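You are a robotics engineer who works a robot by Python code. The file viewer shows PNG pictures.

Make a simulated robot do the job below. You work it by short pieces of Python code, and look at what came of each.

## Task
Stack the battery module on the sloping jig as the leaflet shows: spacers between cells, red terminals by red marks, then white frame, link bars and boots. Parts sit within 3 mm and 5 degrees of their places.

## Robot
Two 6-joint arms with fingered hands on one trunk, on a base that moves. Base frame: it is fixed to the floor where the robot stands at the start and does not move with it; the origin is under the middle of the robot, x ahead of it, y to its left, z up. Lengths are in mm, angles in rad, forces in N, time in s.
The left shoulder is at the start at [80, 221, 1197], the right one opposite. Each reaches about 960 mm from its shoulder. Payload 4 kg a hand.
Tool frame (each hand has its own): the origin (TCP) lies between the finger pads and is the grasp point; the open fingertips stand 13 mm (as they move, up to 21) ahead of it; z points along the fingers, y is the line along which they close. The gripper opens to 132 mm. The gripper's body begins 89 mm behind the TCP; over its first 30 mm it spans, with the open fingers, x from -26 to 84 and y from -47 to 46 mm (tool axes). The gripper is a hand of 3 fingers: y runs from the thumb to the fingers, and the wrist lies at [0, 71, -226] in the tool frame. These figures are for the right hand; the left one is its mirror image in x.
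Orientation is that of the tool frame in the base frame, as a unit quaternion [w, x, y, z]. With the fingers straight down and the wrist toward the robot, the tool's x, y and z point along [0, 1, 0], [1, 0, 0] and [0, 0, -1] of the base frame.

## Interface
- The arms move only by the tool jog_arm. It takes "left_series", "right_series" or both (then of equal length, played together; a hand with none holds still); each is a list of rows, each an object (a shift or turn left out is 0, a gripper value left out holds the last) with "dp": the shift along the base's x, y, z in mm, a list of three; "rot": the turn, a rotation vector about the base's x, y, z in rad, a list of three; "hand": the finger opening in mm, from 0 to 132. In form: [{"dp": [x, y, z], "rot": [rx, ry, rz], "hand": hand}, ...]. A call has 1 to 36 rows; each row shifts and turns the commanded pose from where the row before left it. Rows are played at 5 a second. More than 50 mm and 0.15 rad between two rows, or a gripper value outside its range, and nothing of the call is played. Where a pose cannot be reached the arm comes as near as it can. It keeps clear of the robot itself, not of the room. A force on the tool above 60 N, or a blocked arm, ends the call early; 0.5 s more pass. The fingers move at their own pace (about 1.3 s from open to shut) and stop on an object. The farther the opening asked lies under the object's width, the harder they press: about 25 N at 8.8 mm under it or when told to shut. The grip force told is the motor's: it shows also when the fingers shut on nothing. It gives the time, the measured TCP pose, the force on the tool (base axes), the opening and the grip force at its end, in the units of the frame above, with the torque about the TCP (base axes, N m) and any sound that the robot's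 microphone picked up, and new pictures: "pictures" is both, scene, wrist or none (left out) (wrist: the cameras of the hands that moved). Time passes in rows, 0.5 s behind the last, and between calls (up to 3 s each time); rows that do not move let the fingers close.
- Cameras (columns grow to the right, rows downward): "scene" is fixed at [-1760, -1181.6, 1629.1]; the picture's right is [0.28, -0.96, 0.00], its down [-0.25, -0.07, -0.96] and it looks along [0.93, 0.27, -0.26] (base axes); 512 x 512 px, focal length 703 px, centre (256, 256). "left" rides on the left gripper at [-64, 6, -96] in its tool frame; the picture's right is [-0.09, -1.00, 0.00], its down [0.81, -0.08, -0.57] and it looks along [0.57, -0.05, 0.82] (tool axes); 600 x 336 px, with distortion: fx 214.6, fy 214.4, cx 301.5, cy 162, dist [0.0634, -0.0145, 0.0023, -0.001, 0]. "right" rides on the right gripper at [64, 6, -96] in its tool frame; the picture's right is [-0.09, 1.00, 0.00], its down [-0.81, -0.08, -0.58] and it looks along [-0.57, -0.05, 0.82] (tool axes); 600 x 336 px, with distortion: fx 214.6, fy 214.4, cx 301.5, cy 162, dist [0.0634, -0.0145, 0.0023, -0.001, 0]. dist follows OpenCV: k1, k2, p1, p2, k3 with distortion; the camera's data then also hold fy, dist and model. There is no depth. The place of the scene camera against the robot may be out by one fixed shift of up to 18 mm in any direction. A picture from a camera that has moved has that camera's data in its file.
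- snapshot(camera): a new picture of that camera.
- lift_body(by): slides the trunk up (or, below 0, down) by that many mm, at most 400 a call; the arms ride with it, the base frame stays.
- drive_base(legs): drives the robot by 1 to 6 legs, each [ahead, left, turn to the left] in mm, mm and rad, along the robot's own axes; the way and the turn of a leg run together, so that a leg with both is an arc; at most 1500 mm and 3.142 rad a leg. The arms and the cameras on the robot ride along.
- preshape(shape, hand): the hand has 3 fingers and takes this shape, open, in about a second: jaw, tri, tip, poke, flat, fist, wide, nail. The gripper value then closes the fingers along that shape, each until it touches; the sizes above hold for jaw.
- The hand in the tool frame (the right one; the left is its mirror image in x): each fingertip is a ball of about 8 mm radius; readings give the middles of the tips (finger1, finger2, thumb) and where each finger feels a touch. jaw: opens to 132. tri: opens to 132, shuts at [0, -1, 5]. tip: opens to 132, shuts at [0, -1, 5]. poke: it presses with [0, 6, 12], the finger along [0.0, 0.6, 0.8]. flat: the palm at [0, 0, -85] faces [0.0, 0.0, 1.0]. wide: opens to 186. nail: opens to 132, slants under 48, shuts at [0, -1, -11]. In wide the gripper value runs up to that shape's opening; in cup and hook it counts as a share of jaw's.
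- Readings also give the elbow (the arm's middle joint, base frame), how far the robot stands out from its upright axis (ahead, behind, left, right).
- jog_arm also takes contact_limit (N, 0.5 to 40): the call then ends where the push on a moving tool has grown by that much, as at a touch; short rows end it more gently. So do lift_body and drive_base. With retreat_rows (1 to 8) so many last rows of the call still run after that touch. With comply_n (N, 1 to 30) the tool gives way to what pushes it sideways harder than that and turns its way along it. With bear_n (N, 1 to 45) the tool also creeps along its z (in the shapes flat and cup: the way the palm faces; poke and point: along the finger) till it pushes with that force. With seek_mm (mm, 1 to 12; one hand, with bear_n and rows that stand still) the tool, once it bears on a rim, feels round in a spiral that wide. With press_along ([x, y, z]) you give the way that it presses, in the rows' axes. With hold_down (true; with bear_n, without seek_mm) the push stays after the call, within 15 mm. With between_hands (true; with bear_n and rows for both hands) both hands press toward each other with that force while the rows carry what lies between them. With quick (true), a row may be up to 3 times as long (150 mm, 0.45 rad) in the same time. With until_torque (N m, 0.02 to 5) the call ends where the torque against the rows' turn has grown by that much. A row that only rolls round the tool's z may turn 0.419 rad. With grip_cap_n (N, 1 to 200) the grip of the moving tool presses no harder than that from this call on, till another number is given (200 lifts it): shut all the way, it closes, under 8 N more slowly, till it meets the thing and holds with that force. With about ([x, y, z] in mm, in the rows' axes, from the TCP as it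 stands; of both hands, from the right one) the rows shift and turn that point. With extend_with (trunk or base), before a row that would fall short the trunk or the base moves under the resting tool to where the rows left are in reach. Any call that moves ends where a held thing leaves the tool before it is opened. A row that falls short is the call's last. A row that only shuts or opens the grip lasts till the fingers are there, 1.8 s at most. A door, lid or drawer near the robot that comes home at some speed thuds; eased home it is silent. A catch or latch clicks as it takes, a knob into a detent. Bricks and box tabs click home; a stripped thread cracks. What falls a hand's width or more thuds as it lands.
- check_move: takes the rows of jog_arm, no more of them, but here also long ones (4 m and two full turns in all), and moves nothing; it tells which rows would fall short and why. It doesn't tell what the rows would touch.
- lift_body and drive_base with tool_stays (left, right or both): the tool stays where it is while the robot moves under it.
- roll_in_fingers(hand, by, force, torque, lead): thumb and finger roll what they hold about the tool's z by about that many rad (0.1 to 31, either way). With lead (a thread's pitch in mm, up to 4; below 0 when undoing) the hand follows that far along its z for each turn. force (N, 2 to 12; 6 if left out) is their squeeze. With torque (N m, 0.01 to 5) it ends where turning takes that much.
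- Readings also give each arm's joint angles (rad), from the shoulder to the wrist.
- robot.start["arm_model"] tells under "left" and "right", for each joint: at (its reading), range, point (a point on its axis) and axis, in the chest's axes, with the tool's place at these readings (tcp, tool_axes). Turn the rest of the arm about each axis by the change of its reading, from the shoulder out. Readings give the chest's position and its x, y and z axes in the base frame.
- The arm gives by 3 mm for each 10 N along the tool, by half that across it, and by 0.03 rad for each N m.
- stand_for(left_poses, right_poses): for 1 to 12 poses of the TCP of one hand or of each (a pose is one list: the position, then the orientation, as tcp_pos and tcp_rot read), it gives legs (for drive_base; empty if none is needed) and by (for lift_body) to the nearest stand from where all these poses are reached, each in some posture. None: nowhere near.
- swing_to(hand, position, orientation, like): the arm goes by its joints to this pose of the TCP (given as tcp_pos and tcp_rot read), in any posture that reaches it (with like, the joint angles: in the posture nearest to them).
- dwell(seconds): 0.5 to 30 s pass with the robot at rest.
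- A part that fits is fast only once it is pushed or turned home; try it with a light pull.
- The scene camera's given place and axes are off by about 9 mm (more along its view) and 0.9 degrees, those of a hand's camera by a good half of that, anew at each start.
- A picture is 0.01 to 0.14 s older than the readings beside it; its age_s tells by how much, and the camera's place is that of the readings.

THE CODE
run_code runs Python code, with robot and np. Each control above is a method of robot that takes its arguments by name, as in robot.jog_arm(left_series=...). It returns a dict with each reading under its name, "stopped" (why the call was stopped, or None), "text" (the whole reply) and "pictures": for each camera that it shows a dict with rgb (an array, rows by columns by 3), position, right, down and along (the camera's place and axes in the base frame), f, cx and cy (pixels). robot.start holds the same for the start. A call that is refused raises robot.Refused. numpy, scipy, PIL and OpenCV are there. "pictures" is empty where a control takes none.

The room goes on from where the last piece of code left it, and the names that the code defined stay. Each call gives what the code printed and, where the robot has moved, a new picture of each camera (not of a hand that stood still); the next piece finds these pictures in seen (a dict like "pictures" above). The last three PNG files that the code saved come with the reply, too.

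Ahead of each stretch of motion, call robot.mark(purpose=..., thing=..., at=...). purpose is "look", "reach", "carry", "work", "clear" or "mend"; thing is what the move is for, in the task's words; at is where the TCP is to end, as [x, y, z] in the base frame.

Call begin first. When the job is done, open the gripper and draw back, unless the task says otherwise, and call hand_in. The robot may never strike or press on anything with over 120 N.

Request:
begin()

```text
The code runs in /workdir/runs/start0.
time_s: 0.0
left_tcp_pos: [688.9, 442.9, 665.9]
left_tcp_rot: [0.104, 0.685, 0.686, 0.224]
left_ft_force: [-0.7, 0.9, -0.4]
left_moment: [0.03, 0.0, 0.03]
left_opening: 131.9
left_gripper_force: 0.1
left_shape: jaw
left_fingertips: [[-11.9, 73.9, 5.1], [12.3, 74.9, 5.4], [0.4, -74.8, 4.1]]
left_joint angles: [0.311, 0.634, 0.0, 0.993, -0.22, -1.796, -0.283]
left_elbow: [319.4, 301.1, 914.5]
right_tcp_pos: [208.3, -268.6, 1323.5]
right_tcp_rot: [0.0, 0.707, 0.707, 0.0]
right_ft_force: [-1.0, -0.7, -0.5]
right_moment: [-0.01, 0.02, -0.02]
right_opening: 131.7
right_gripper_force: 0.1
right_shape: jaw
right_fingertips: [[12.4, 73.9, 4.4], [-12.2, 73.5, 5.3], [-0.6, -75.0, 4.1]]
right_joint angles: [0.239, 1.618, 0.0, 2.159, 0.157, 1.822, -0.147]
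right_elbow: [443.0, -309.2, 1252.4]
trunk travel left (down, up): [-449.0, 391.0]
robot x, y, heading: [0.2, -1.3, 0.0]
stands out: [769.0, 290.0, 465.0, 372.0]
chest position: [3.0, 0.5, 1197.4]
chest axes: [[1.0, 0.0, -0.0031], [0.0, 1.0, -0.0002], [0.0031, 0.0002, 1.0]]
at 0 s; pictures: scene, right, left
```

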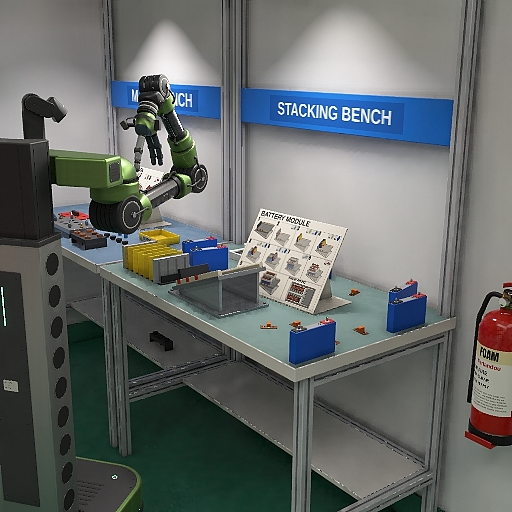

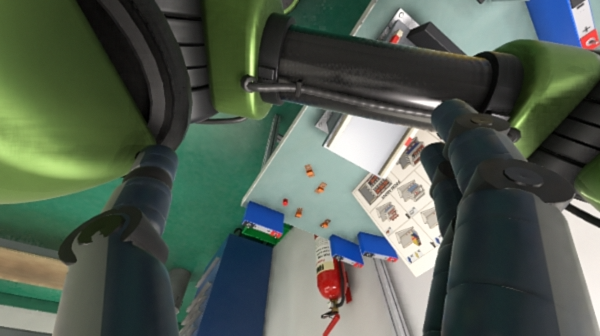

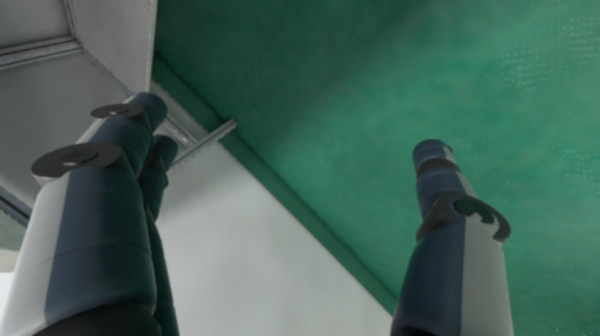

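```python
import numpy as np, cv2, json
from PIL import Image
s=robot.start
for k,v in s.items():
    if k not in('pictures','text'): print(k,v)
for k,p in s['pictures'].items():
    print(k,{a:(b if a!='rgb' else b.shape) for a,b in p.items()})
def save(rgb,name,box=None,sc=3):
    im=Image.fromarray(rgb)
    if box: im=im.crop(box)
    im=im.resize((int(im.width*sc),int(im.height*sc)),Image.LANCZOS); im.save(name)
save(s['pictures']['scene']['rgb'],'a.png',(40,160,470,400),3.5)
save(s['pictures']['scene']['rgb'],'b.png',(230,195,360,325),9)
save(s['pictures']['right']['rgb'],'c.png',(220,0,600,336),3.5)
```

```text
stopped None
time_s 0.0
left_tcp_pos [688.9, 442.9, 665.9]
left_tcp_rot [0.104, 0.685, 0.686, 0.224]
left_ft_force [-0.7, 0.9, -0.4]
left_moment [0.03, 0.0, 0.03]
left_opening 131.9
left_gripper_force 0.1
left_shape jaw
left_fingertips [[-11.9, 73.9, 5.1], [12.3, 74.9, 5.4], [0.4, -74.8, 4.1]]
left_joint angles [0.311, 0.634, 0.0, 0.993, -0.22, -1.796, -0.283]
left_elbow [319.4, 301.1, 914.5]
right_tcp_pos [208.3, -268.6, 1323.5]
right_tcp_rot [0.0, 0.707, 0.707, 0.0]
right_ft_force [-1.0, -0.7, -0.5]
right_moment [-0.01, 0.02, -0.02]
right_opening 131.7
right_gripper_force 0.1
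right_shape jaw
right_fingertips [[12.4, 73.9, 4.4], [-12.2, 73.5, 5.3], [-0.6, -75.0, 4.1]]
right_joint angles [0.239, 1.618, 0.0, 2.159, 0.157, 1.822, -0.147]
right_elbow [443.0, -309.2, 1252.4]
trunk travel left (down, up) [-449.0, 391.0]
robot x, y, heading [0.2, -1.3, 0.0]
stands out [769.0, 290.0, 465.0, 372.0]
chest position [3.0, 0.5, 1197.4]
chest axes [[1.0, 0.0, -0.0031], [0.0, 1.0, -0.0002], [0.0031, 0.0002, 1.0]]
arm_model {'left': {'at': [0.31032, 0.63338, 0.0, 0.99327, -0.22044, -1.79542, -0.28274], 'range': [[-1.8675, 1.8675], [-1.15192, 2.16421], [0.0, 0.0], [0.03491, 2.56563], [-2.86234, 2.86234], [-2.00713, 2.00713], [-3.00197, 3.00197]], 'point': [[75.9, 220.6, 104.0], [76.3, 220.6, 0.4], [139.9, 241.0, -90.1], [317.6, 297.8, -278.6], [423.7, 331.8, -310.1], [644.8, 402.7, -296.4], [629.2, 413.3, -363.8]], 'axis': [[-0.0031, -0.0002, 1.0], [0.3054, -0.9522, 0.0008], [0.0, 0.0, 0.0], [0.3054, -0.9522, 0.0008], [-0.9506, -0.3049, -0.0588], [0.3103, -0.9254, -0.2174], [0.2233, -0.1514, 0.9629]], 'slides': [False, False, False, False, False, False, False], 'tcp': [684.6, 442.6, -526.0], 'tool_axes': [[-0.0403, 0.9856, 0.1643], [0.8896, -0.0395, 0.455], [0.455, 0.1645, -0.8752]]}, 'right': {'at': [0.23946, 1.61705, 0.0, 2.1595, 0.15743, 1.82212, -0.14573], 'range': [[-1.8675, 1.8675], [-1.15192, 2.16421], [0.0, 0.0], [0.03491, 2.56563], [-2.86234, 2.86234], [-2.00713, 2.00713], [-3.00197, 3.00197]], 'point': [[75.9, -221.1, 103.9], [76.3, -221.0, 0.3], [185.4, -247.7, 5.9], [438.3, -309.5, 56.7], [404.6, -301.3, 167.2], [270.0, -268.7, 354.1], [225.3, -268.6, 300.2]], 'axis': [[0.0031, 0.0002, -1.0], [-0.2372, -0.9715, -0.0009], [0.0, 0.0, 0.0], [-0.2372, -0.9715, -0.0009], [-0.5787, 0.1405, 0.8033], [-0.1119, -0.9894, 0.0925], [-0.6385, 0.0003, -0.7696]],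 'slides': [False, False, False, False, False, False, False], 'tcp': [200.5, -268.6, 128.1], 'tool_axes': [[0.0001, 1.0, 0.0003], [1.0, -0.0001, 0.0056], [0.0056, 0.0003, -1.0]]}}
scene {'position': array([-1760. , -1181.6,  1629.1]), 'right': array([ 0.2804, -0.9599,  0.    ]), 'down': array([-0.252 , -0.0736, -0.9649]), 'along': array([ 0.9262,  0.2706, -0.2625]), 'f': 703.4, 'cx': 256.0, 'cy': 256.0, 'age_s': 0.031, 'rgb': (512, 512, 3)}
right {'position': array([ 215.4, -204.1, 1420.2]), 'right': array([ 9.957e-01, -9.290e-02,  6.000e-04]), 'down': array([-0.0763, -0.8143,  0.5755]), 'along': array([-0.053 , -0.573 , -0.8178]), 'f': 214.6, 'cx': 301.5, 'cy': 162.0, 'fy': 214.4, 'dist': array([ 0.0634, -0.0145,  0.0023, -0.001 ,  0.    ]), 'model': 'radial', 'age_s': 0.029, 'rgb': (336, 600, 3)}
left {'position': array([653.6, 363.9, 742.9]), 'right': array([-0.8845, -0.0532, -0.4636]), 'down': array([-0.359 ,  0.7121,  0.6032]), 'along': array([ 0.2981,  0.7   , -0.649 ]), 'f': 214.6, 'cx': 301.5, 'cy': 162.0, 'fy': 214.4, 'dist': array([ 0.0634, -0.0145,  0.0023, -0.001 ,  0.    ]), 'model': 'radial', 'age_s': 0.019, 'rgb': (336, 600, 3)}
at 0 s; pictures: a.png, b.png, c.png
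```

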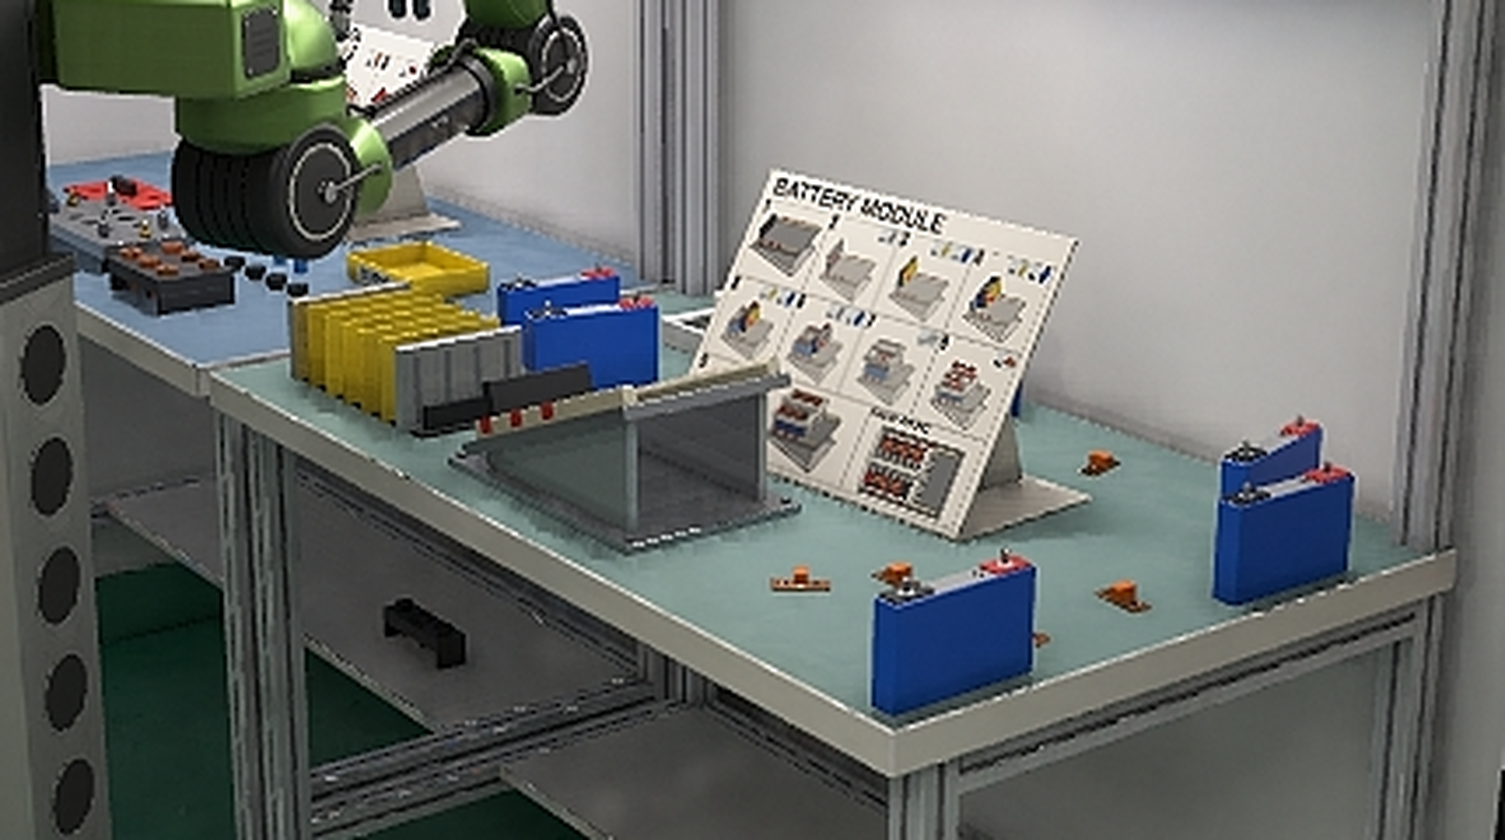

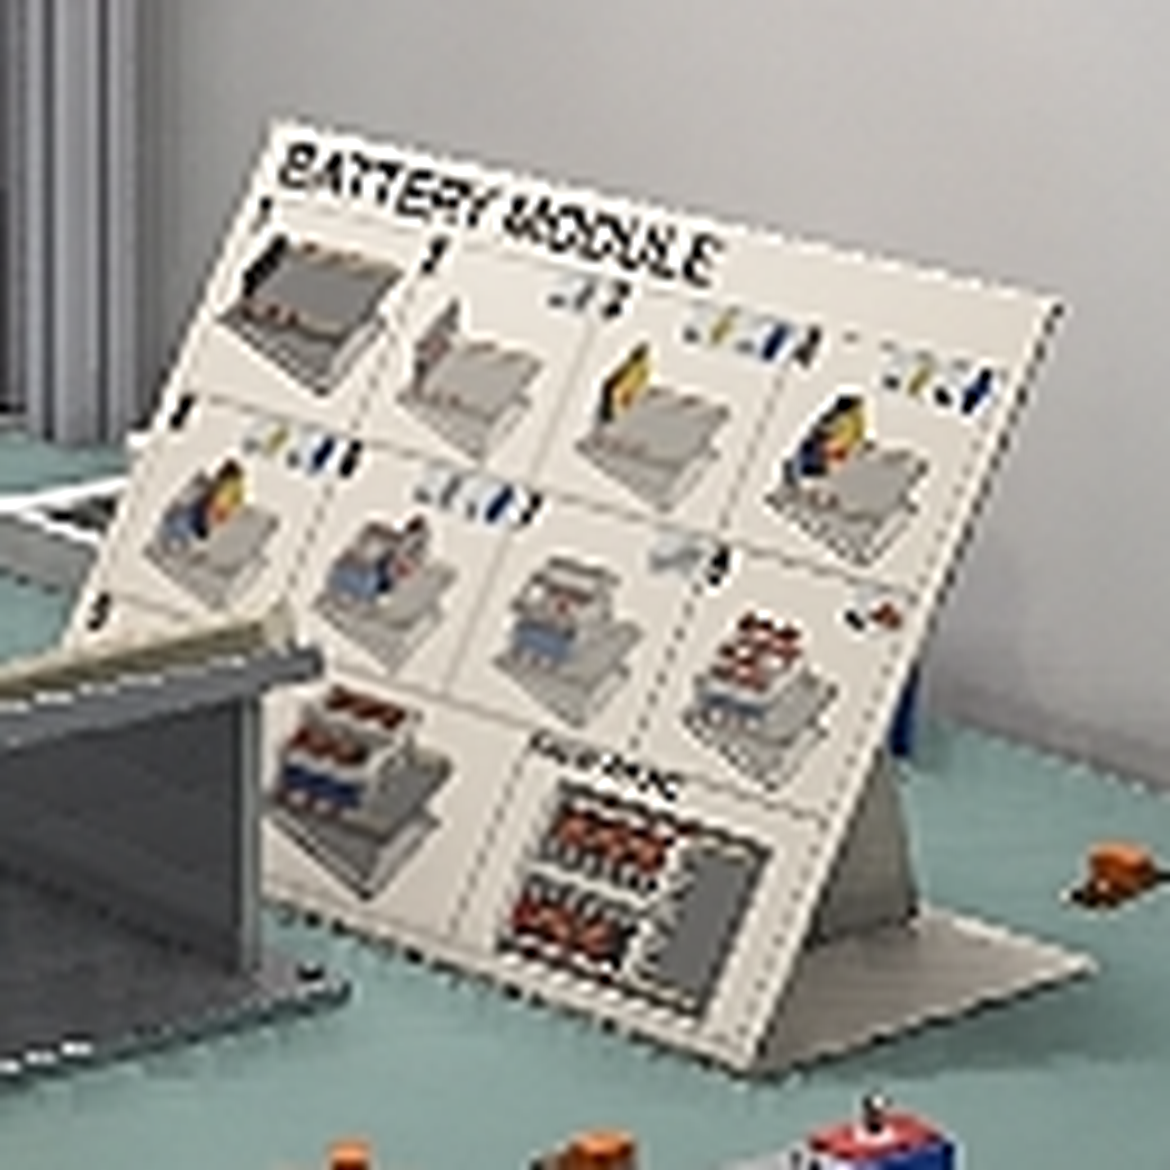

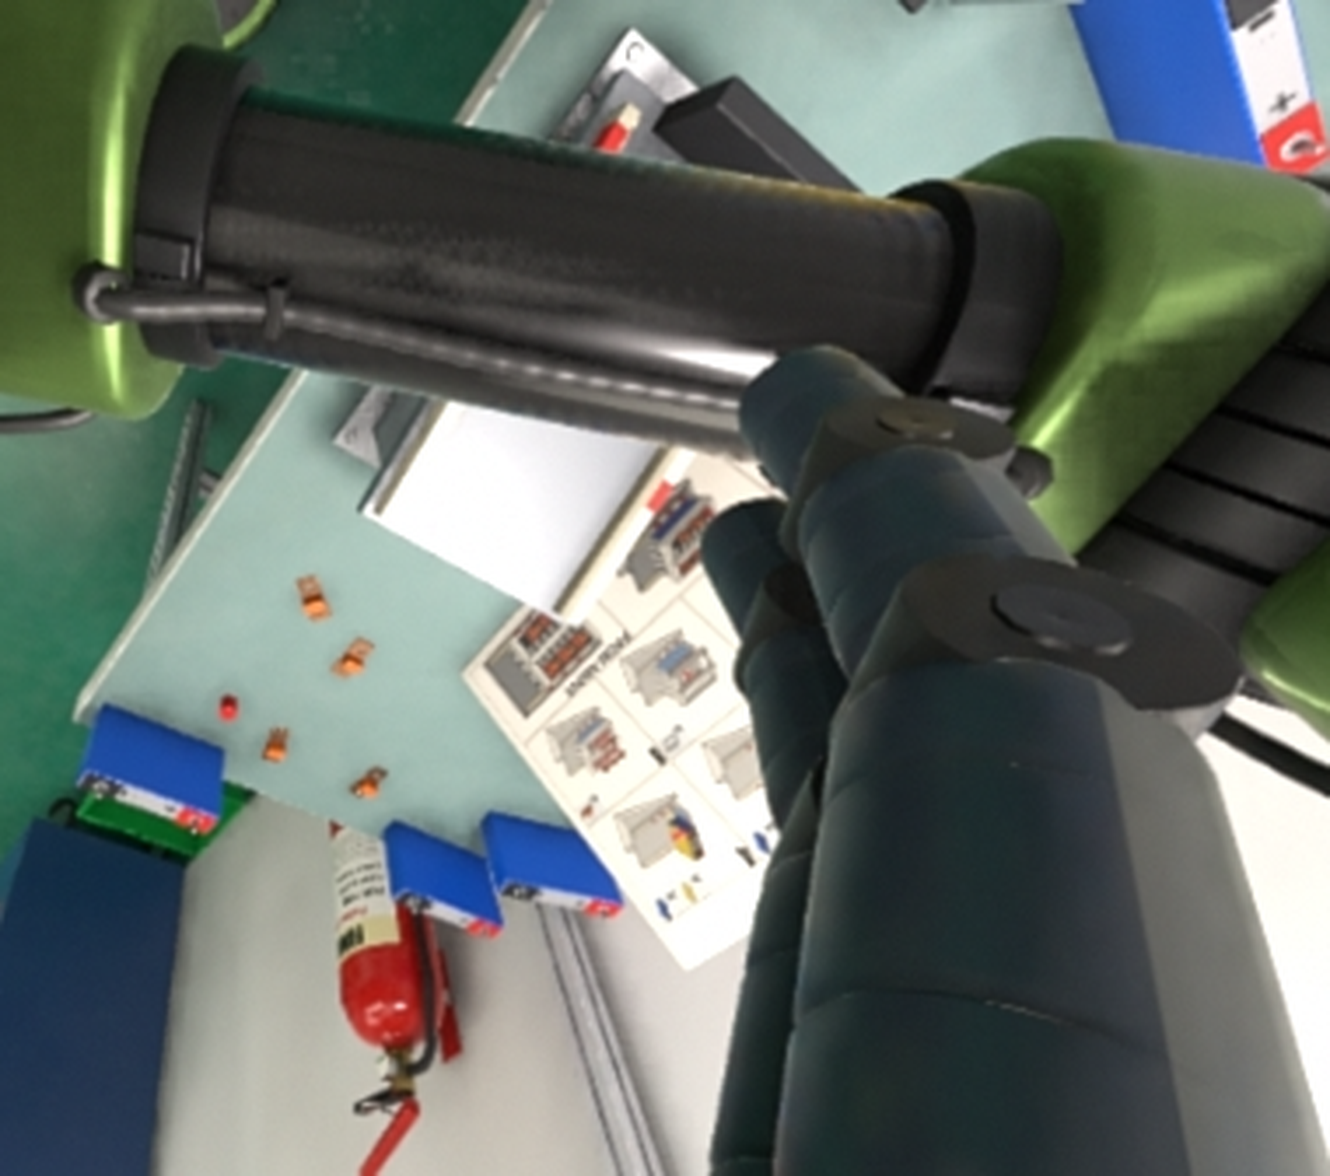

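```python
from scipy.spatial.transform import Rotation as Rot
np.set_printoptions(precision=2,suppress=True,linewidth=150)
def Kd(p):
    K=np.array([[p['f'],0,p['cx']],[0,p.get('fy',p['f']),p['cy']],[0,0,1.]])
    d=np.array(p.get('dist',np.zeros(5)),float)
    return K,d
def Rc(p):
    R=np.array([p['right'],p['down'],p['along']],float).T
    u,_,vt=np.linalg.svd(R); return u@vt
def ray(p,uv):
    K,d=Kd(p)
    x=cv2.undistortPointsIter(np.array([[uv]],float),K,d,None,None,(cv2.TERM_CRITERIA_COUNT|cv2.TERM_CRITERIA_EPS,50,1e-9))[0,0]
    r=Rc(p)@np.array([x[0],x[1],1.]); return np.array(p['position'],float),r/np.linalg.norm(r)
def proj(p,P):
    K,d=Kd(p); P=np.atleast_2d(np.array(P,float))
    X=(P-np.array(p['position']))@Rc(p)
    uv,_=cv2.projectPoints(X,np.zeros(3),np.zeros(3),K,d); return uv[:,0,:]
def onz(p,uv,z):
    o,r=ray(p,uv); return o+r*(z-o[2])/r[2]
def tri(*obs):
    A=np.zeros((3,3));b=np.zeros(3);rs=[]
    for p,uv in obs:
        o,r=ray(p,uv);M=np.eye(3)-np.outer(r,r);A+=M;b+=M@o;rs.append((o,M))
    X=np.linalg.solve(A,b);return X,[round(float(np.linalg.norm(M@(X-o))),1) for o,M in rs]
S0=s['pictures']['scene'];R0=s['pictures']['right']
a=lambda x,y:(40+x/3.5-.5,160+y/3.5-.5)
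c=lambda x,y:(220+x/3.5-.5,y/3.5-.5)
for n,u,v in [('corner',(893,735),(80,712)),('link1',(800,575),(314,603)),('link2',(897,572),(350,663)),('link4',(1122,592),(368,785)),('cellA red',(1005,560),(197,823)),('cellB red',(1328,472),(484,928)),('cellC red',(1300,425),(603,908)),('jig top front',(628,390),(372,512)),('jig top back',(783,368),(565,615)),('leaf br',(957,540),(463,672)),('leaf tr',(1078,240),(688,968)),('jig base fr',(628,548),(335,440))]:
    print(n,*tri((S0,a(*u)),(R0,c(*v))))
```

```text
corner [ -62.82 -788.64  836.97] [6.0, 6.0]
link1 [ 202.05 -644.24  857.4 ] [3.4, 3.4]
link2 [ 232.69 -724.47  857.09] [3.8, 3.8]
link4 [ 245.27 -920.62  853.09] [5.5, 5.5]
cellA red [  65.17 -850.71  940.84] [3.9, 3.9]
cellB red [  367.47 -1082.29   936.61] [6.9, 6.9]
cellC red [  497.7  -1048.15   938.03] [7.2, 7.2]
jig top front [ 250.35 -466.88  997.36] [6.2, 6.2]
jig top back [ 389.49 -574.14  987.57] [5.9, 5.9]
leaf br [ 347.94 -754.45  849.59] [4.0, 4.0]
leaf tr [ 474.3  -838.   1108.67] [5.6, 5.6]
jig base fr [ 230.65 -475.77  856.68] [1.5, 1.5]
at 0 s; pictures: none, as the robot has not moved
```

```python
for n,u in [('corner FR',(893,735)),('corner FL',(213,372)),('corner BR',(1452,548)),('other FL..',(75,305)),('BL',(660,290)),('cellA',(875,713)),('cellA2',(1030,675)),('cellB',(1227,604)),('cellB2',(1348,570)),('rack',(410,437)),('rack2',(292,380)),('jigFL',(448,462)),('jigFR',(628,548)),('jigBR',(803,505)),('leafBR',(957,540)),('leaffoot',(1090,497))]:
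    print(n,onz(S0,a(*u),850))
def topview(p,z,x0,x1,y0,y1,res=1.0,T=None):
    xs=np.arange(x1,x0,-res);ys=np.arange(y1,y0,-res)
    X,Y=np.meshgrid(xs,ys,indexing='ij');P=np.stack([X.ravel(),Y.ravel(),np.full(X.size,z)],1)
    if T is not None: P=T(P)
    uv=proj(p,P).astype(np.float32).reshape(X.shape+(2,))
    return cv2.remap(p['rgb'],uv[...,0],uv[...,1],cv2.INTER_CUBIC)
Image.fromarray(topview(S0,850,-300,1800,-1400,900,2)).save('a.png')
save(S0['rgb'],'b.png',None,2.5)
```

```text
corner FR [ -81.61 -797.9   850.  ]
corner FL [670.02 179.16 850.  ]
corner BR [  462.07 -1196.03   850.  ]
other FL.. [897.95 496.43 850.  ]
BL [1179.86 -190.57  850.  ]
cellA [ -45.89 -775.22  850.  ]
cellA2 [  61.31 -876.93  850.  ]
cellB [  262.54 -1012.43   850.  ]
cellB2 [  376.81 -1107.77   850.  ]
rack [ 505.42 -139.41  850.  ]
rack2 [665.55  77.21 850.  ]
jigFL [ 438.52 -211.19  850.  ]
jigFR [ 250.1  -470.35  850.  ]
jigBR [ 411.14 -592.8   850.  ]
leafBR [ 355.82 -755.68  850.  ]
leaffoot [ 512.43 -854.85  850.  ]
at 0 s; pictures: a.png, b.png
```

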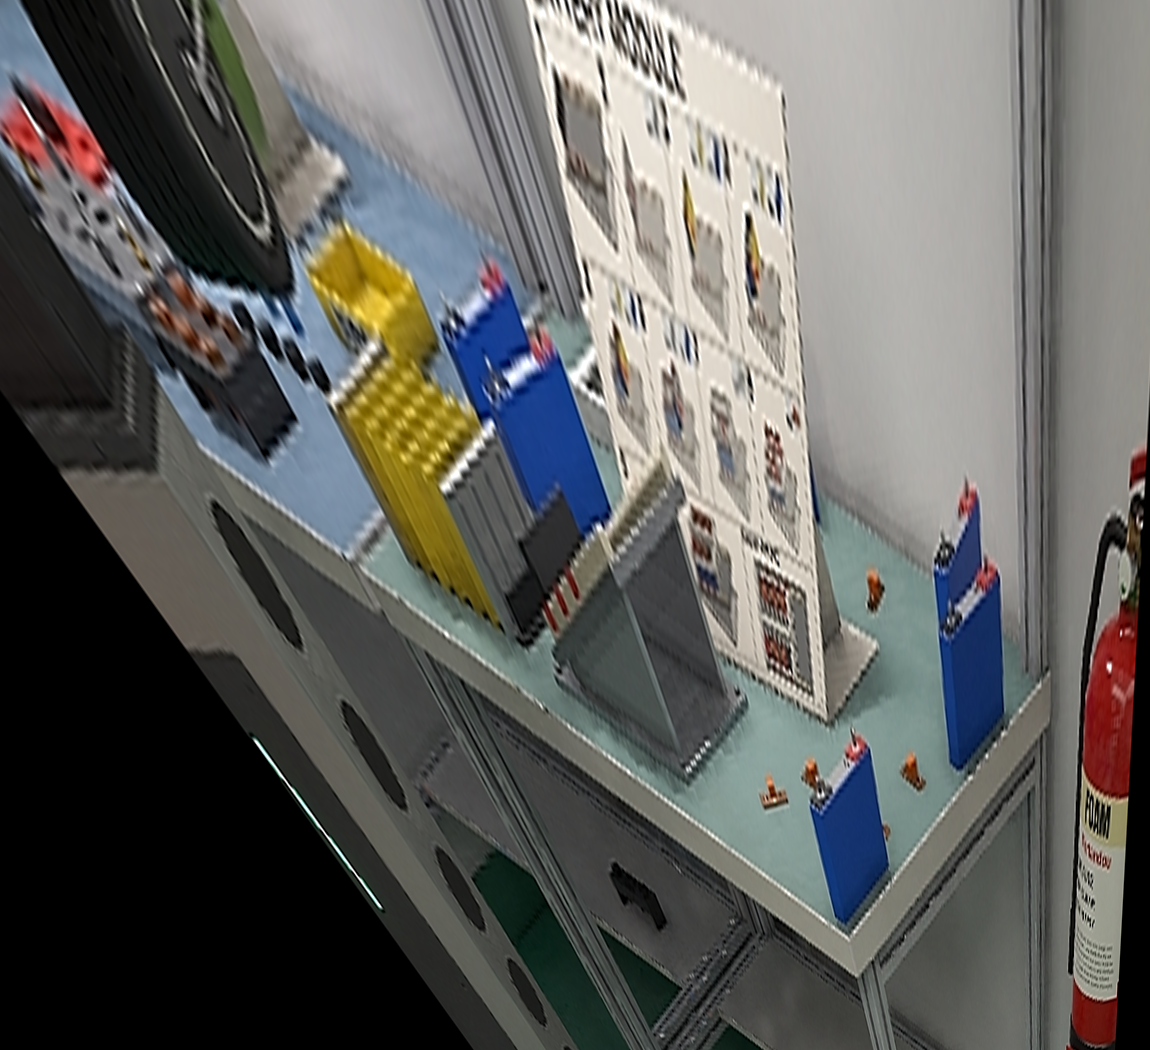

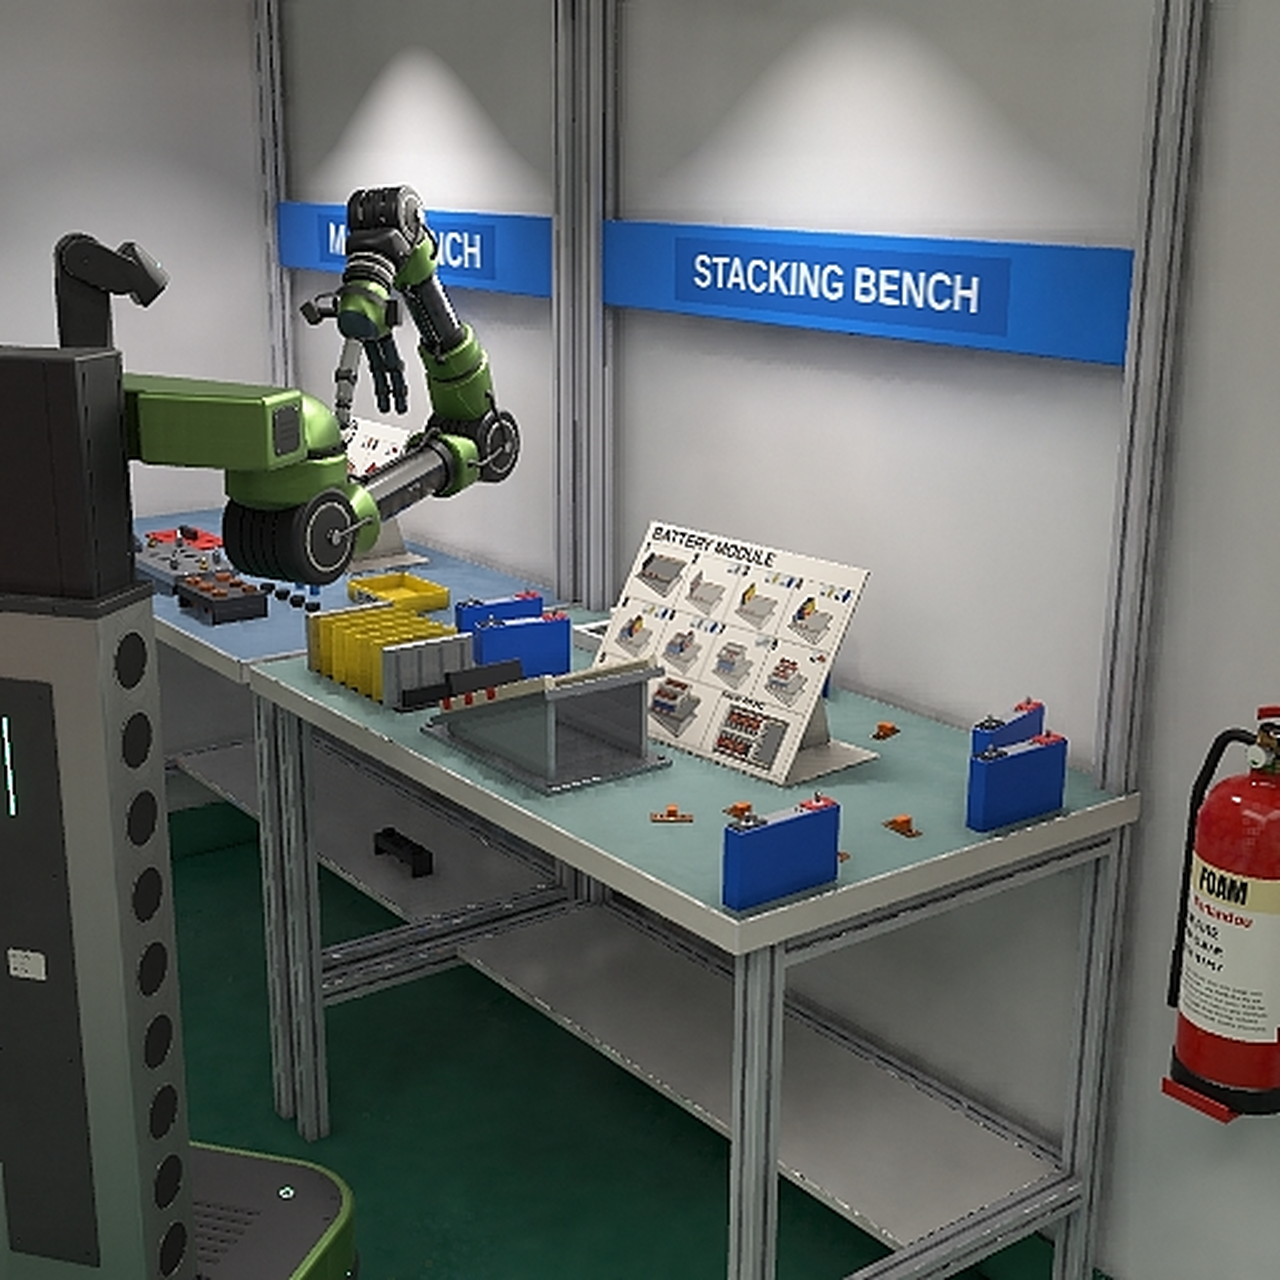

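```python
from scipy.optimize import least_squares
AM=s['arm_model']
JI=[0,1,3,4,5,6]
def fk(side,q):
    m=AM[side];R=np.eye(3);t=np.zeros(3);pts=[]
    for j in range(7):
        p=np.array(m['point'][j]);pts.append(R@p+t)
        if j==2: continue
        ax=np.array(m['axis'][j]);ax=ax/np.linalg.norm(ax)
        Rj=cv2.Rodrigues(ax*(q[j]-m['at'][j]))[0]
        t=R@(p-Rj@p)+t;R=R@Rj
    A=np.array(m['tool_axes']).T;u,_,vt=np.linalg.svd(A)
    return R@np.array(m['tcp'])+t,R@(u@vt),np.array(pts)
def q2R(q): return Rot.from_quat([q[1],q[2],q[3],q[0]]).as_matrix()
def R2q(R):
    x=Rot.from_matrix(R).as_quat();return [float(x[3]),float(x[0]),float(x[1]),float(x[2])]
print(q2R(s['left_tcp_rot']),fk('left',s['left_joint angles'])[1])
def ik(side,P,R,q0):
    rg=np.array(AM[side]['range'])[JI]
    def f(x):
        q=np.zeros(7);q[JI]=x;p,r,_=fk(side,q)
        return np.r_[(p-P)/200,cv2.Rodrigues(r@R.T)[0].ravel()]
    x0=np.clip(np.array(q0)[JI],rg[:,0]+1e-3,rg[:,1]-1e-3)
    r=least_squares(f,x0,bounds=(rg[:,0],rg[:,1]),max_nfev=40)
    q=np.zeros(7);q[JI]=r.x;return q,np.linalg.norm(r.fun)*200
def ikall(side,P,R):
    out=[]
    for j5 in(-2.2,-.8,.8,2.2):
      for j6 in(-1.2,1.2):
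        for j7 in(-1.8,0,1.8):
            q,e=ik(side,P,R,[0,.8,0,1.3,j5,j6,j7])
            if e<1 and not any(np.abs(q-o).max()<.05 for o in out): out.append(q)
    return out
def Rtool(z,y):
    z=np.array(z,float);z/=np.linalg.norm(z);y=np.array(y,float);y-=z*(y@z);y/=np.linalg.norm(y)
    return np.array([np.cross(y,z),y,z]).T
th=np.radians(22);n=np.array([0,np.sin(th),np.cos(th)])
for side in('left','right'):
  for sh in (1450,):
    for nm,P,R in [('jig y+',[500,20,1000],Rtool(-n,[0,1,0])),('jig y-',[500,20,1000],Rtool(-n,[0,-1,0])),('jig x-',[500,20,1000],Rtool(-n,[-1,0,0])),('jig x+',[500,20,1000],Rtool(-n,[1,0,0])),('down y+',[500,330*(1 if side=='left' else -1),940],Rtool([0,0,-1],[0,1,0])),('down y-',[500,330*(1 if side=='left' else -1),940],Rtool([0,0,-1],[0,-1,0])),('down x-',[500,330*(1 if side=='left' else -1),940],Rtool([0,0,-1],[-1,0,0]))]:
        for q in ikall(side,np.array(P)-[3,0,sh],R):
            pts=fk(side,q)[2]+[3,0,sh]
            print(side,sh,nm,q,'elbow',pts[3].round(),'wrist',pts[5].round())
```

```text
[[-0.04  0.89  0.45]
 [ 0.99 -0.04  0.16]
 [ 0.16  0.45 -0.88]] [[-0.04  0.89  0.45]
 [ 0.99 -0.04  0.16]
 [ 0.16  0.45 -0.88]]
left 1450 jig y+ [-0.12  0.15  0.    1.82 -2.07  1.66 -1.16] elbow [ 172.  210. 1085.] wrist [ 500.  170. 1183.]
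left 1450 jig y+ [-0.12  0.15  0.    1.82  1.08 -1.65  1.98] elbow [ 172.  210. 1085.] wrist [ 500.  170. 1183.]
left 1450 jig x- [-0.32  0.03  0.    2.04  0.07 -1.3  -2.67] elbow [ 128.  205. 1077.] wrist [ 429.  105. 1209.]
left 1450 down y- [ 0.09  0.13  0.    1.79 -0.71 -1.78 -1.87] elbow [ 167.  229. 1084.] wrist [ 500.  259. 1166.]
left 1450 down y- [0.09 0.13 0.   1.79 2.43 1.78 1.27] elbow [ 167.  229. 1084.] wrist [ 500.  259. 1166.]
left 1450 down x- [ 0.3  -0.01  0.    1.96  0.2  -1.28  2.85] elbow [ 113.  231. 1075.] wrist [ 429.  330. 1166.]
right 1450 jig y- [-0.55  0.37  0.    1.67  0.28 -1.86  2.23] elbow [ 226. -131. 1115.] wrist [ 500.   39. 1236.]
right 1450 jig y- [-0.55  0.37  0.    1.67 -2.86  1.86 -0.91] elbow [ 226. -131. 1115.] wrist [ 500.   39. 1236.]
right 1450 jig x- [-0.75  0.31  0.    1.68 -0.7  -1.61 -2.7 ] elbow [ 190. -119. 1105.] wrist [ 429.  104. 1209.]
right 1450 jig x- [-0.75  0.31  0.    1.68  2.44  1.61  0.44] elbow [ 190. -119. 1105.] wrist [ 429.  105. 1209.]
right 1450 down y+ [ 0.09  0.13  0.    1.79 -0.71 -1.78 -1.87] elbow [ 167. -229. 1084.] wrist [ 500. -259. 1166.]
right 1450 down y+ [0.09 0.13 0.   1.79 2.43 1.78 1.27] elbow [ 167. -229. 1084.] wrist [ 500. -259. 1166.]
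right 1450 down x- [ 0.3  -0.01  0.    1.96  0.2  -1.28  2.85] elbow [ 112. -231. 1075.] wrist [ 429. -330. 1166.]
at 0 s; pictures: none, as the robot has not moved
```

```python
def margin(side,q):
    rg=np.array(AM[side]['range'])[JI];x=q[JI]
    return np.minimum(x-rg[:,0],rg[:,1]-x).min()
# analytic-ish IK: wrist point fixed in tool frame
def wrist_tool(side):
    q=np.array(AM[side]['at']);p,R,pts=fk(side,q);return R.T@(pts[5]-p), R.T@np.array(AM[side]['axis'][6])
for sd in('left','right'): 
    print(sd,wrist_tool(sd)); P=np.array(AM[sd]['point']);print(np.linalg.norm(P[3]-P[1]),np.linalg.norm(P[5]-P[3]))
import time
def best(side,P,R,neg=True):
    bq=None
    for j5,j7 in((-.7,-1.8),(.7,1.8),(0,0),(0,2.7),(0,-2.7)):
        q,e=ik(side,P,R,[0,.6,0,1.3,j5,-1.5,j7])
        if e<1 and q[5]<0 and (bq is None or margin(side,q)>margin(side,bq)): bq=q
    return bq
t=time.time()
for sh in(1450,1520,1585):
  for x in(420,500,580):
    row=[]
    for side in('left','right'):
      for nm,P,R in [('J+',[x,0,1000],Rtool(-n,[0,1,0])),('J-',[x,0,1000],Rtool(-n,[0,-1,0])),('D+',[x,330*(1 if side=='left' else -1),935],Rtool([0,0,-1],[0,1,0])),('D-',[x,330*(1 if side=='left' else -1),935],Rtool([0,0,-1],[0,-1,0]))]:
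        q=best(side,np.array(P)-[3,0,sh],R)
        row.append(side[0]+nm+(' ----' if q is None else ' %.2f'%margin(side,q)))
    print(sh,x,row)
print(time.time()-t)
```

```text
left (array([   0.  ,   70.65, -225.61]), array([-0.  ,  0.64, -0.77]))
376.86407363928976 344.0649502637546
right (array([  -0.03,   70.76, -225.61]), array([ 0.  , -0.64,  0.77]))
376.90477577234276 344.1457394767514
1450 420 ['lJ+ 0.40', 'lJ- ----', 'lD+ ----', 'lD- 0.23', 'rJ+ ----', 'rJ- 0.08', 'rD+ 0.23', 'rD- ----']
1450 500 ['lJ+ 0.39', 'lJ- ----', 'lD+ ----', 'lD- 0.24', 'rJ+ ----', 'rJ- 0.13', 'rD+ 0.24', 'rD- ----']
1450 580 ['lJ+ 0.41', 'lJ- ----', 'lD+ 0.05', 'lD- 0.29', 'rJ+ ----', 'rJ- 0.21', 'rD+ 0.29', 'rD- 0.05']
1520 420 ['lJ+ 0.51', 'lJ- ----', 'lD+ 0.01', 'lD- 0.39', 'rJ+ ----', 'rJ- 0.27', 'rD+ 0.38', 'rD- 0.01']
1520 500 ['lJ+ 0.49', 'lJ- 0.00', 'lD+ 0.09', 'lD- 0.39', 'rJ+ ----', 'rJ- 0.31', 'rD+ 0.39', 'rD- 0.09']
1520 580 ['lJ+ 0.50', 'lJ- 0.11', 'lD+ 0.21', 'lD- 0.44', 'rJ+ 0.00', 'rJ- 0.39', 'rD+ 0.44', 'rD- 0.21']
1585 420 ['lJ+ 0.60', 'lJ- 0.11', 'lD+ 0.16', 'lD- 0.53', 'rJ+ ----', 'rJ- 0.45', 'rD+ 0.53', 'rD- 0.16']
1585 500 ['lJ+ 0.58', 'lJ- 0.18', 'lD+ 0.25', 'lD- 0.54', 'rJ+ ----', 'rJ- 0.48', 'rD+ 0.54', 'rD- 0.25']
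1585 580 ['lJ+ 0.60', 'lJ- 0.29', 'lD+ 0.38', 'lD- 0.60', 'rJ+ ----', 'rJ- 0.57', 'rD+ 0.60', 'rD- 0.38']
19.34766674041748
at 0 s; pictures: none, as the robot has not moved
```

```python
H0=-0.654
def RZ(h): return np.array([[np.cos(h),-np.sin(h),0],[np.sin(h),np.cos(h),0],[0,0,1]])
RT=RZ(H0)
w2t=lambda P:np.array(P,float)@RT
t2w=lambda P:np.array(P,float)@RT.T
for n_,u,z in [('L1 red',(637,303),945),('L1 blk',(548,314),945),('L2 red',(598,274),945),('L2 blk',(520,284),945),('plateR front',(397,347),950),('plateR back',(522,327),950),('plateL front',(290,300),950),('plateL back',(408,284),950),('frame',(690,318),865),('hidden cell',(1018,415),850),('link5',(1100,463),855),('A red',(1005,565),945),('A blk',(903,590),945),('B red',(1328,474),945),('B blk',(1247,496),945),('C red',(1300,428),945),('C blk',(1245,456),945),('link1',(800,582),852),('link2',(897,577),852),('link4',(1122,600),852),('leafTL',(772,170),1108),('leafTR',(1078,240),1108),('FR',(893,735),850),('FL',(213,372),850),('BR',(1452,548),850)]:
    print(n_,w2t(onz(S0,a(*u),z)).round())
for n_,u,z in [('L1 red',(1298,148),945),('L1 blk',(1245,-10),945),('boot',(228,708),860),('link3',(275,745),855),('stop top',(733,78),930),('base FL',(635,30),856)]:
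    print(n_,w2t(onz(R0,c(*u),z)).round())
save(S0['rgb'],'a.png',(110,215,260,310),9)
save(S0['rgb'],'b.png',(0,430,170,512),6)
for u in [(141,485),(130,470),(100,462),(76,457)]:
  for z in(250,300,350): print(u,z,onz(S0,u,z).round())
```

```text
L1 red [787. 218. 945.]
L1 blk [682. 236. 945.]
L2 red [826. 359. 945.]
L2 blk [727. 371. 945.]
plateR front [475. 196. 950.]
plateR back [621. 189. 950.]
plateL front [472. 442. 950.]
plateL back [614. 430. 950.]
frame [970. 379. 865.]
hidden cell [1054. -122.  850.]
link5 [ 998. -306.  855.]
A red [ 562. -648.  945.]
A blk [ 462. -642.  945.]
B red [ 943. -645.  945.]
B blk [ 841. -644.  945.]
C red [1027. -538.  945.]
C blk [ 923. -567.  945.]
link1 [ 556. -388.  852.]
link2 [ 633. -429.  852.]
link4 [ 754. -587.  852.]
leafTL [ 873.   82. 1108.]
leafTR [ 906. -359. 1108.]
FR [ 421. -683.  850.]
FL [423. 550. 850.]
BR [1094. -668.  850.]
L1 red [781. 204. 945.]
L1 blk [682. 222. 945.]
boot [ 548. -548.  860.]
link3 [ 622. -575.  855.]
stop top [510.  76. 930.]
base FL [473.  78. 856.]
(141, 485) 250 [ 149. -216.  250.]
(141, 485) 300 [  80. -251.  300.]
(141, 485) 350 [  11. -286.  350.]
(130, 470) 250 [ 222. -140.  250.]
(130, 470) 300 [ 150. -177.  300.]
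(130, 470) 350 [  79. -215.  350.]
(100, 462) 250 [239. -13. 250.]
(100, 462) 300 [167. -55. 300.]
(100, 462) 350 [ 94. -98. 350.]
(76, 457) 250 [245.  87. 250.]
(76, 457) 300 [172.  41. 300.]
(76, 457) 350 [ 99.  -5. 350.]
at 0 s; pictures: a.png, b.png
```

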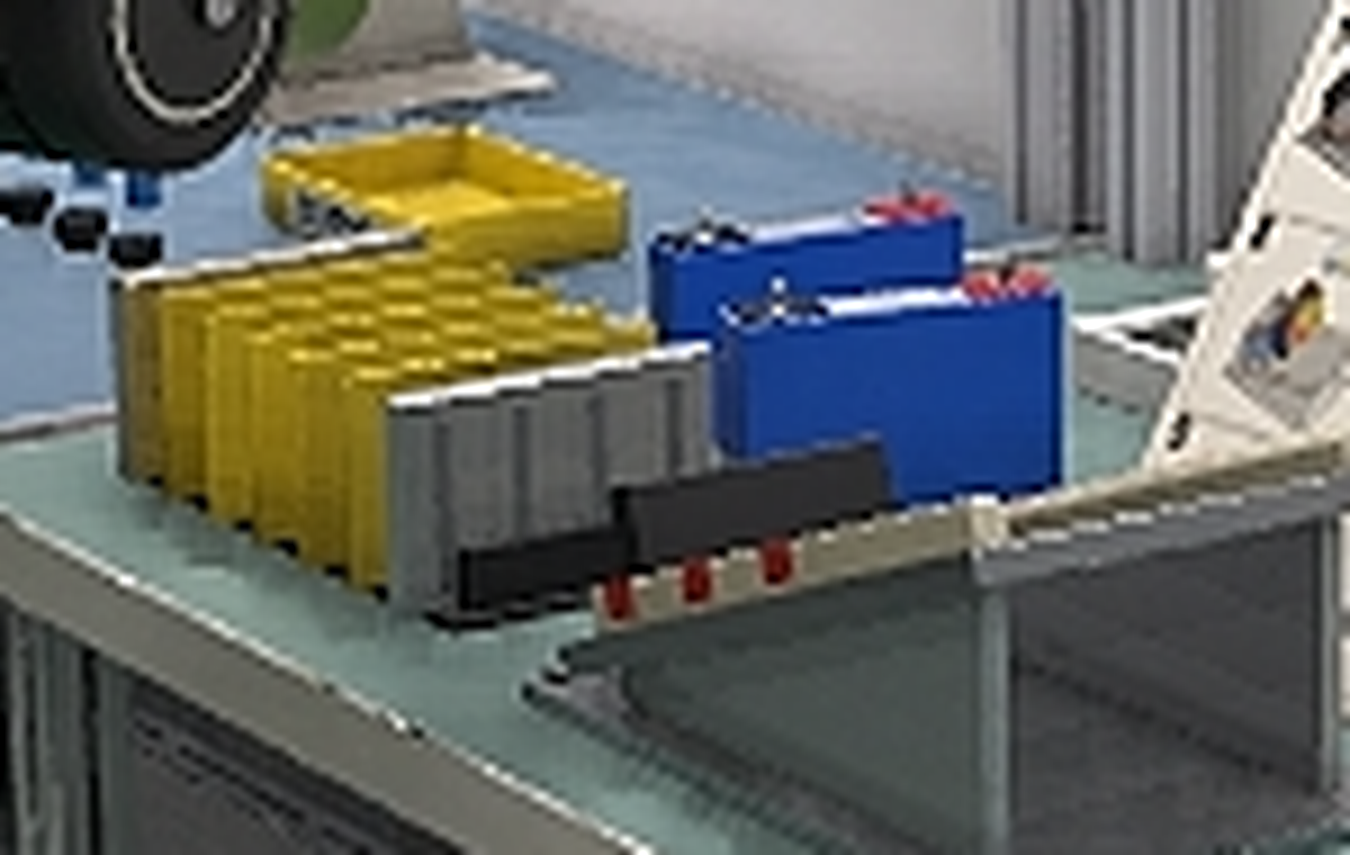

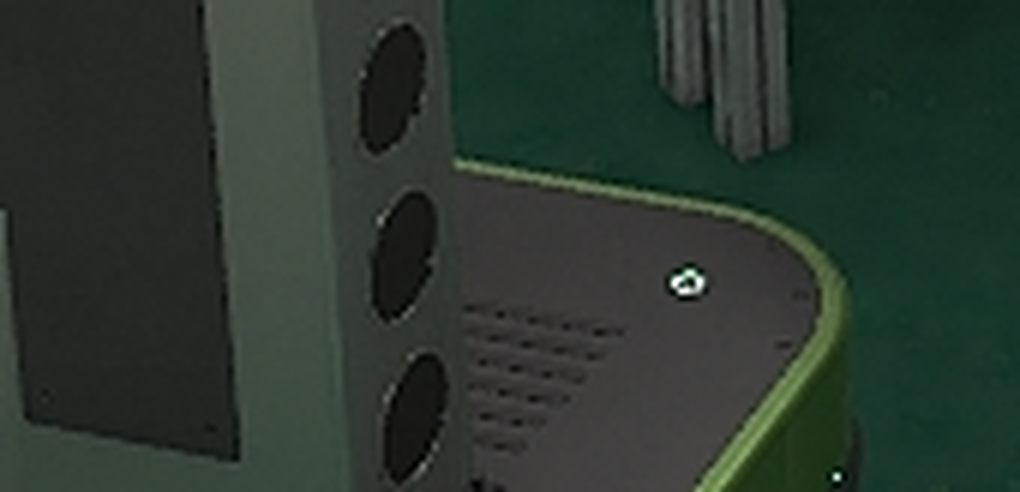

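```python
LAST={}
def upd(r):
    for k,v in r.items():
        if k not in('pictures','text'): LAST[k]=v
    return r
upd(s)
def leg_to(u,v,h=H0):
    x,y,h0=LAST['robot x, y, heading']
    d=(t2w([u,v,0])-[x,y,0])@RZ(h0);ph=h-h0
    if abs(ph)<1e-4: return [float(d[0]),float(d[1]),0.]
    V=np.array([[np.sin(ph),-(1-np.cos(ph))],[1-np.cos(ph),np.sin(ph)]])/ph
    al=np.linalg.solve(V,d[:2]);return [float(al[0]),float(al[1]),float(ph)]
robot.mark(purpose='reach',thing='end plate in the rack',at=[float(x) for x in t2w([819,443,1050])])
r=upd(robot.lift_body(by=385));print(r['text'])
if not r['stopped']:
    lg=leg_to(130,0);print(lg)
    r=upd(robot.drive_base(legs=[lg]));print(r['text'])
```

```text
time_s: 1.8
left_tcp_pos: [688.7, 444.2, 760.8]
left_tcp_rot: [0.103, 0.685, 0.686, 0.223]
left_ft_force: [-0.2, 0.0, 0.3]
left_moment: [0.03, 0.0, -0.02]
left_opening: 131.9
left_gripper_force: 0.1
left_shape: jaw
left_fingertips: [[-11.9, 73.9, 5.1], [12.3, 74.9, 5.4], [0.4, -74.8, 4.1]]
left_joint angles: [0.311, 0.634, 0.0, 0.991, -0.22, -1.796, -0.283]
left_elbow: [321.8, 297.9, 1009.7]
right_tcp_pos: [209.2, -268.2, 1417.8]
right_tcp_rot: [0.0, 0.707, 0.707, -0.001]
right_ft_force: [0.2, 0.1, 0.1]
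right_moment: [0.02, 0.01, -0.03]
right_opening: 131.7
right_gripper_force: 0.1
right_shape: jaw
right_fingertips: [[12.4, 73.9, 4.4], [-12.2, 73.5, 5.3], [-0.6, -75.0, 4.1]]
right_joint angles: [0.241, 1.616, 0.0, 2.159, 0.159, 1.822, -0.147]
right_elbow: [442.6, -309.8, 1345.5]
right hand out of reach, approached as far as the arm can: row 1 (row 1: the arm would meet the robot's body; short by 290.0 mm and 0.0 rad)
trunk travel left (down, up): [-544.0, 296.0]
robot x, y, heading: [0.2, -1.3, 0.0]
stands out: [769.0, 290.0, 466.0, 372.0]
chest position: [4.1, 0.8, 1290.8]
chest axes: [[1.0, 0.0, -0.0033], [0.0, 1.0, -0.0002], [0.0033, 0.0002, 1.0]]
[124.71511891586333, -41.32206961024173, -0.654]
time_s: 6.0
left_tcp_pos: [737.5, 377.5, 758.0]
left_tcp_rot: [0.114, 0.713, 0.657, 0.218]
left_ft_force: [-2.5, 1.3, -1.1]
left_moment: [-0.01, 0.04, 0.01]
left_opening: 131.9
left_gripper_force: 0.0
left_shape: jaw
left_fingertips: [[-12.2, 75.2, 5.7], [12.3, 74.9, 5.4], [0.4, -74.8, 4.1]]
left_touch: [[-15.6, 78.7, -10.6], -, -]
left_joint angles: [0.314, 0.63, 0.0, 0.995, -0.218, -1.798, -0.281]
left_elbow: [359.7, 266.5, 1009.6]
right_tcp_pos: [200.7, -291.0, 1416.7]
right_tcp_rot: [-0.001, 0.737, 0.675, 0.0]
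right_ft_force: [-0.1, -0.5, -1.0]
right_moment: [0.02, -0.01, 0.01]
right_opening: 131.7
right_gripper_force: 0.0
right_shape: jaw
right_fingertips: [[12.4, 73.9, 4.4], [-12.2, 73.5, 5.3], [-0.6, -75.0, 4.1]]
right_joint angles: [0.239, 1.618, 0.0, 2.159, 0.157, 1.82, -0.145]
right_elbow: [429.1, -353.0, 1345.3]
trunk travel left (down, up): [-543.0, 297.0]
robot x, y, heading: [13.8, -4.3, -0.086]
stands out: [768.0, 290.0, 467.0, 372.0]
chest position: [21.2, -6.0, 1290.3]
chest axes: [[0.9962, -0.0866, -0.003], [0.0866, 0.9962, -0.0004], [0.0031, 0.0001, 1.0]]
stops so far: 1
stopped in leg 1: the robot was blocked (the scanner: something stands in an arm's way); the commanded pose is now the measured one
at 6 s; pictures: scene, right, left
```

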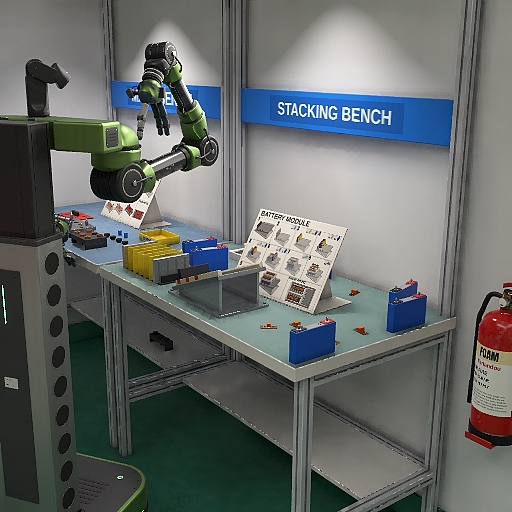

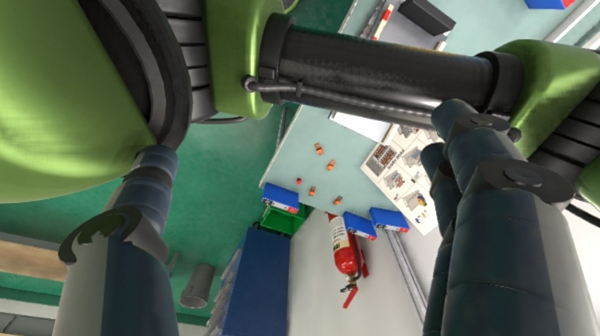

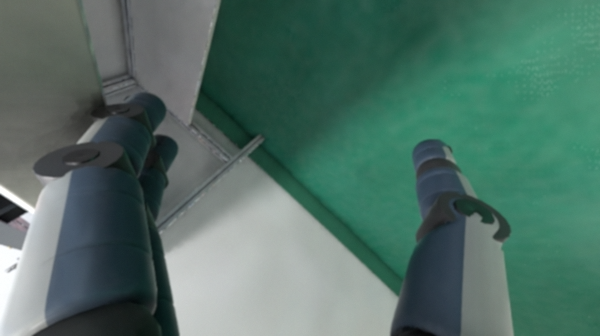

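```python
def chest():
    return np.array(LAST['chest position']),np.array(LAST['chest axes']).T if False else RZ(LAST['robot x, y, heading'][2])
def pose(side): return np.array(LAST[side+'_tcp_pos'],float),q2R(LAST[side+'_tcp_rot'])
def joints(side): return np.array(LAST[side+'_joint angles'],float)
def fkw(side,q):
    C,Rb=chest();p,R,pts=fk(side,q);return C+Rb@p,Rb@R,C+pts@Rb.T
print(LAST['chest axes'],chest())
qr=joints('right');ql=joints('left')
qrf=best('right',np.array([600-130,-130,1130])-[3,0,1585],Rtool([0,0,-1],[0,1,0]));print(qrf)
qlf=best('left',np.array([547-130,260,1080])-[3,0,1585],Rtool([0.3,0,-1],[0,1,0]));print(qlf)
for t in np.linspace(0,1,11):
    q=qr+(qrf-qr)*t;p,R,pts=fkw('right',q);print(round(t,1),q,'tcp',w2t(p).round(),'z',w2t(R[:,2]),'elb',w2t(pts[3]).round(),'wr',w2t(pts[5]).round())
p,R=pose('left');print(w2t(p),w2t(p+R@[-12,75,5]),w2t(p+R@[0,-75,5]))
```

```text
[[0.9962, -0.0866, -0.003], [0.0866, 0.9962, -0.0004], [0.0031, 0.0001, 1.0]] (array([  21.2,   -6. , 1290.3]), array([[ 1.  ,  0.09,  0.  ],
       [-0.09,  1.  ,  0.  ],
       [ 0.  ,  0.  ,  1.  ]]))
None
[ 0.38 -0.21  0.    2.14  0.79 -1.87  1.35]
Traceback (most recent call last):
  File "code8", line 13, in <module>
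    q=qr+(qrf-qr)*t;p,R,pts=fkw('right',q);print(round(t,1),q,'tcp',w2t(p).round(),'z',w2t(R[:,2]),'elb',w2t(pts[3]).round(),'wr',w2t(pts[5]).round())
          ~~~^~~
TypeError: unsupported operand type(s) for -: 'NoneType' and 'float'
at 6 s; pictures: none, as the robot has not moved
```

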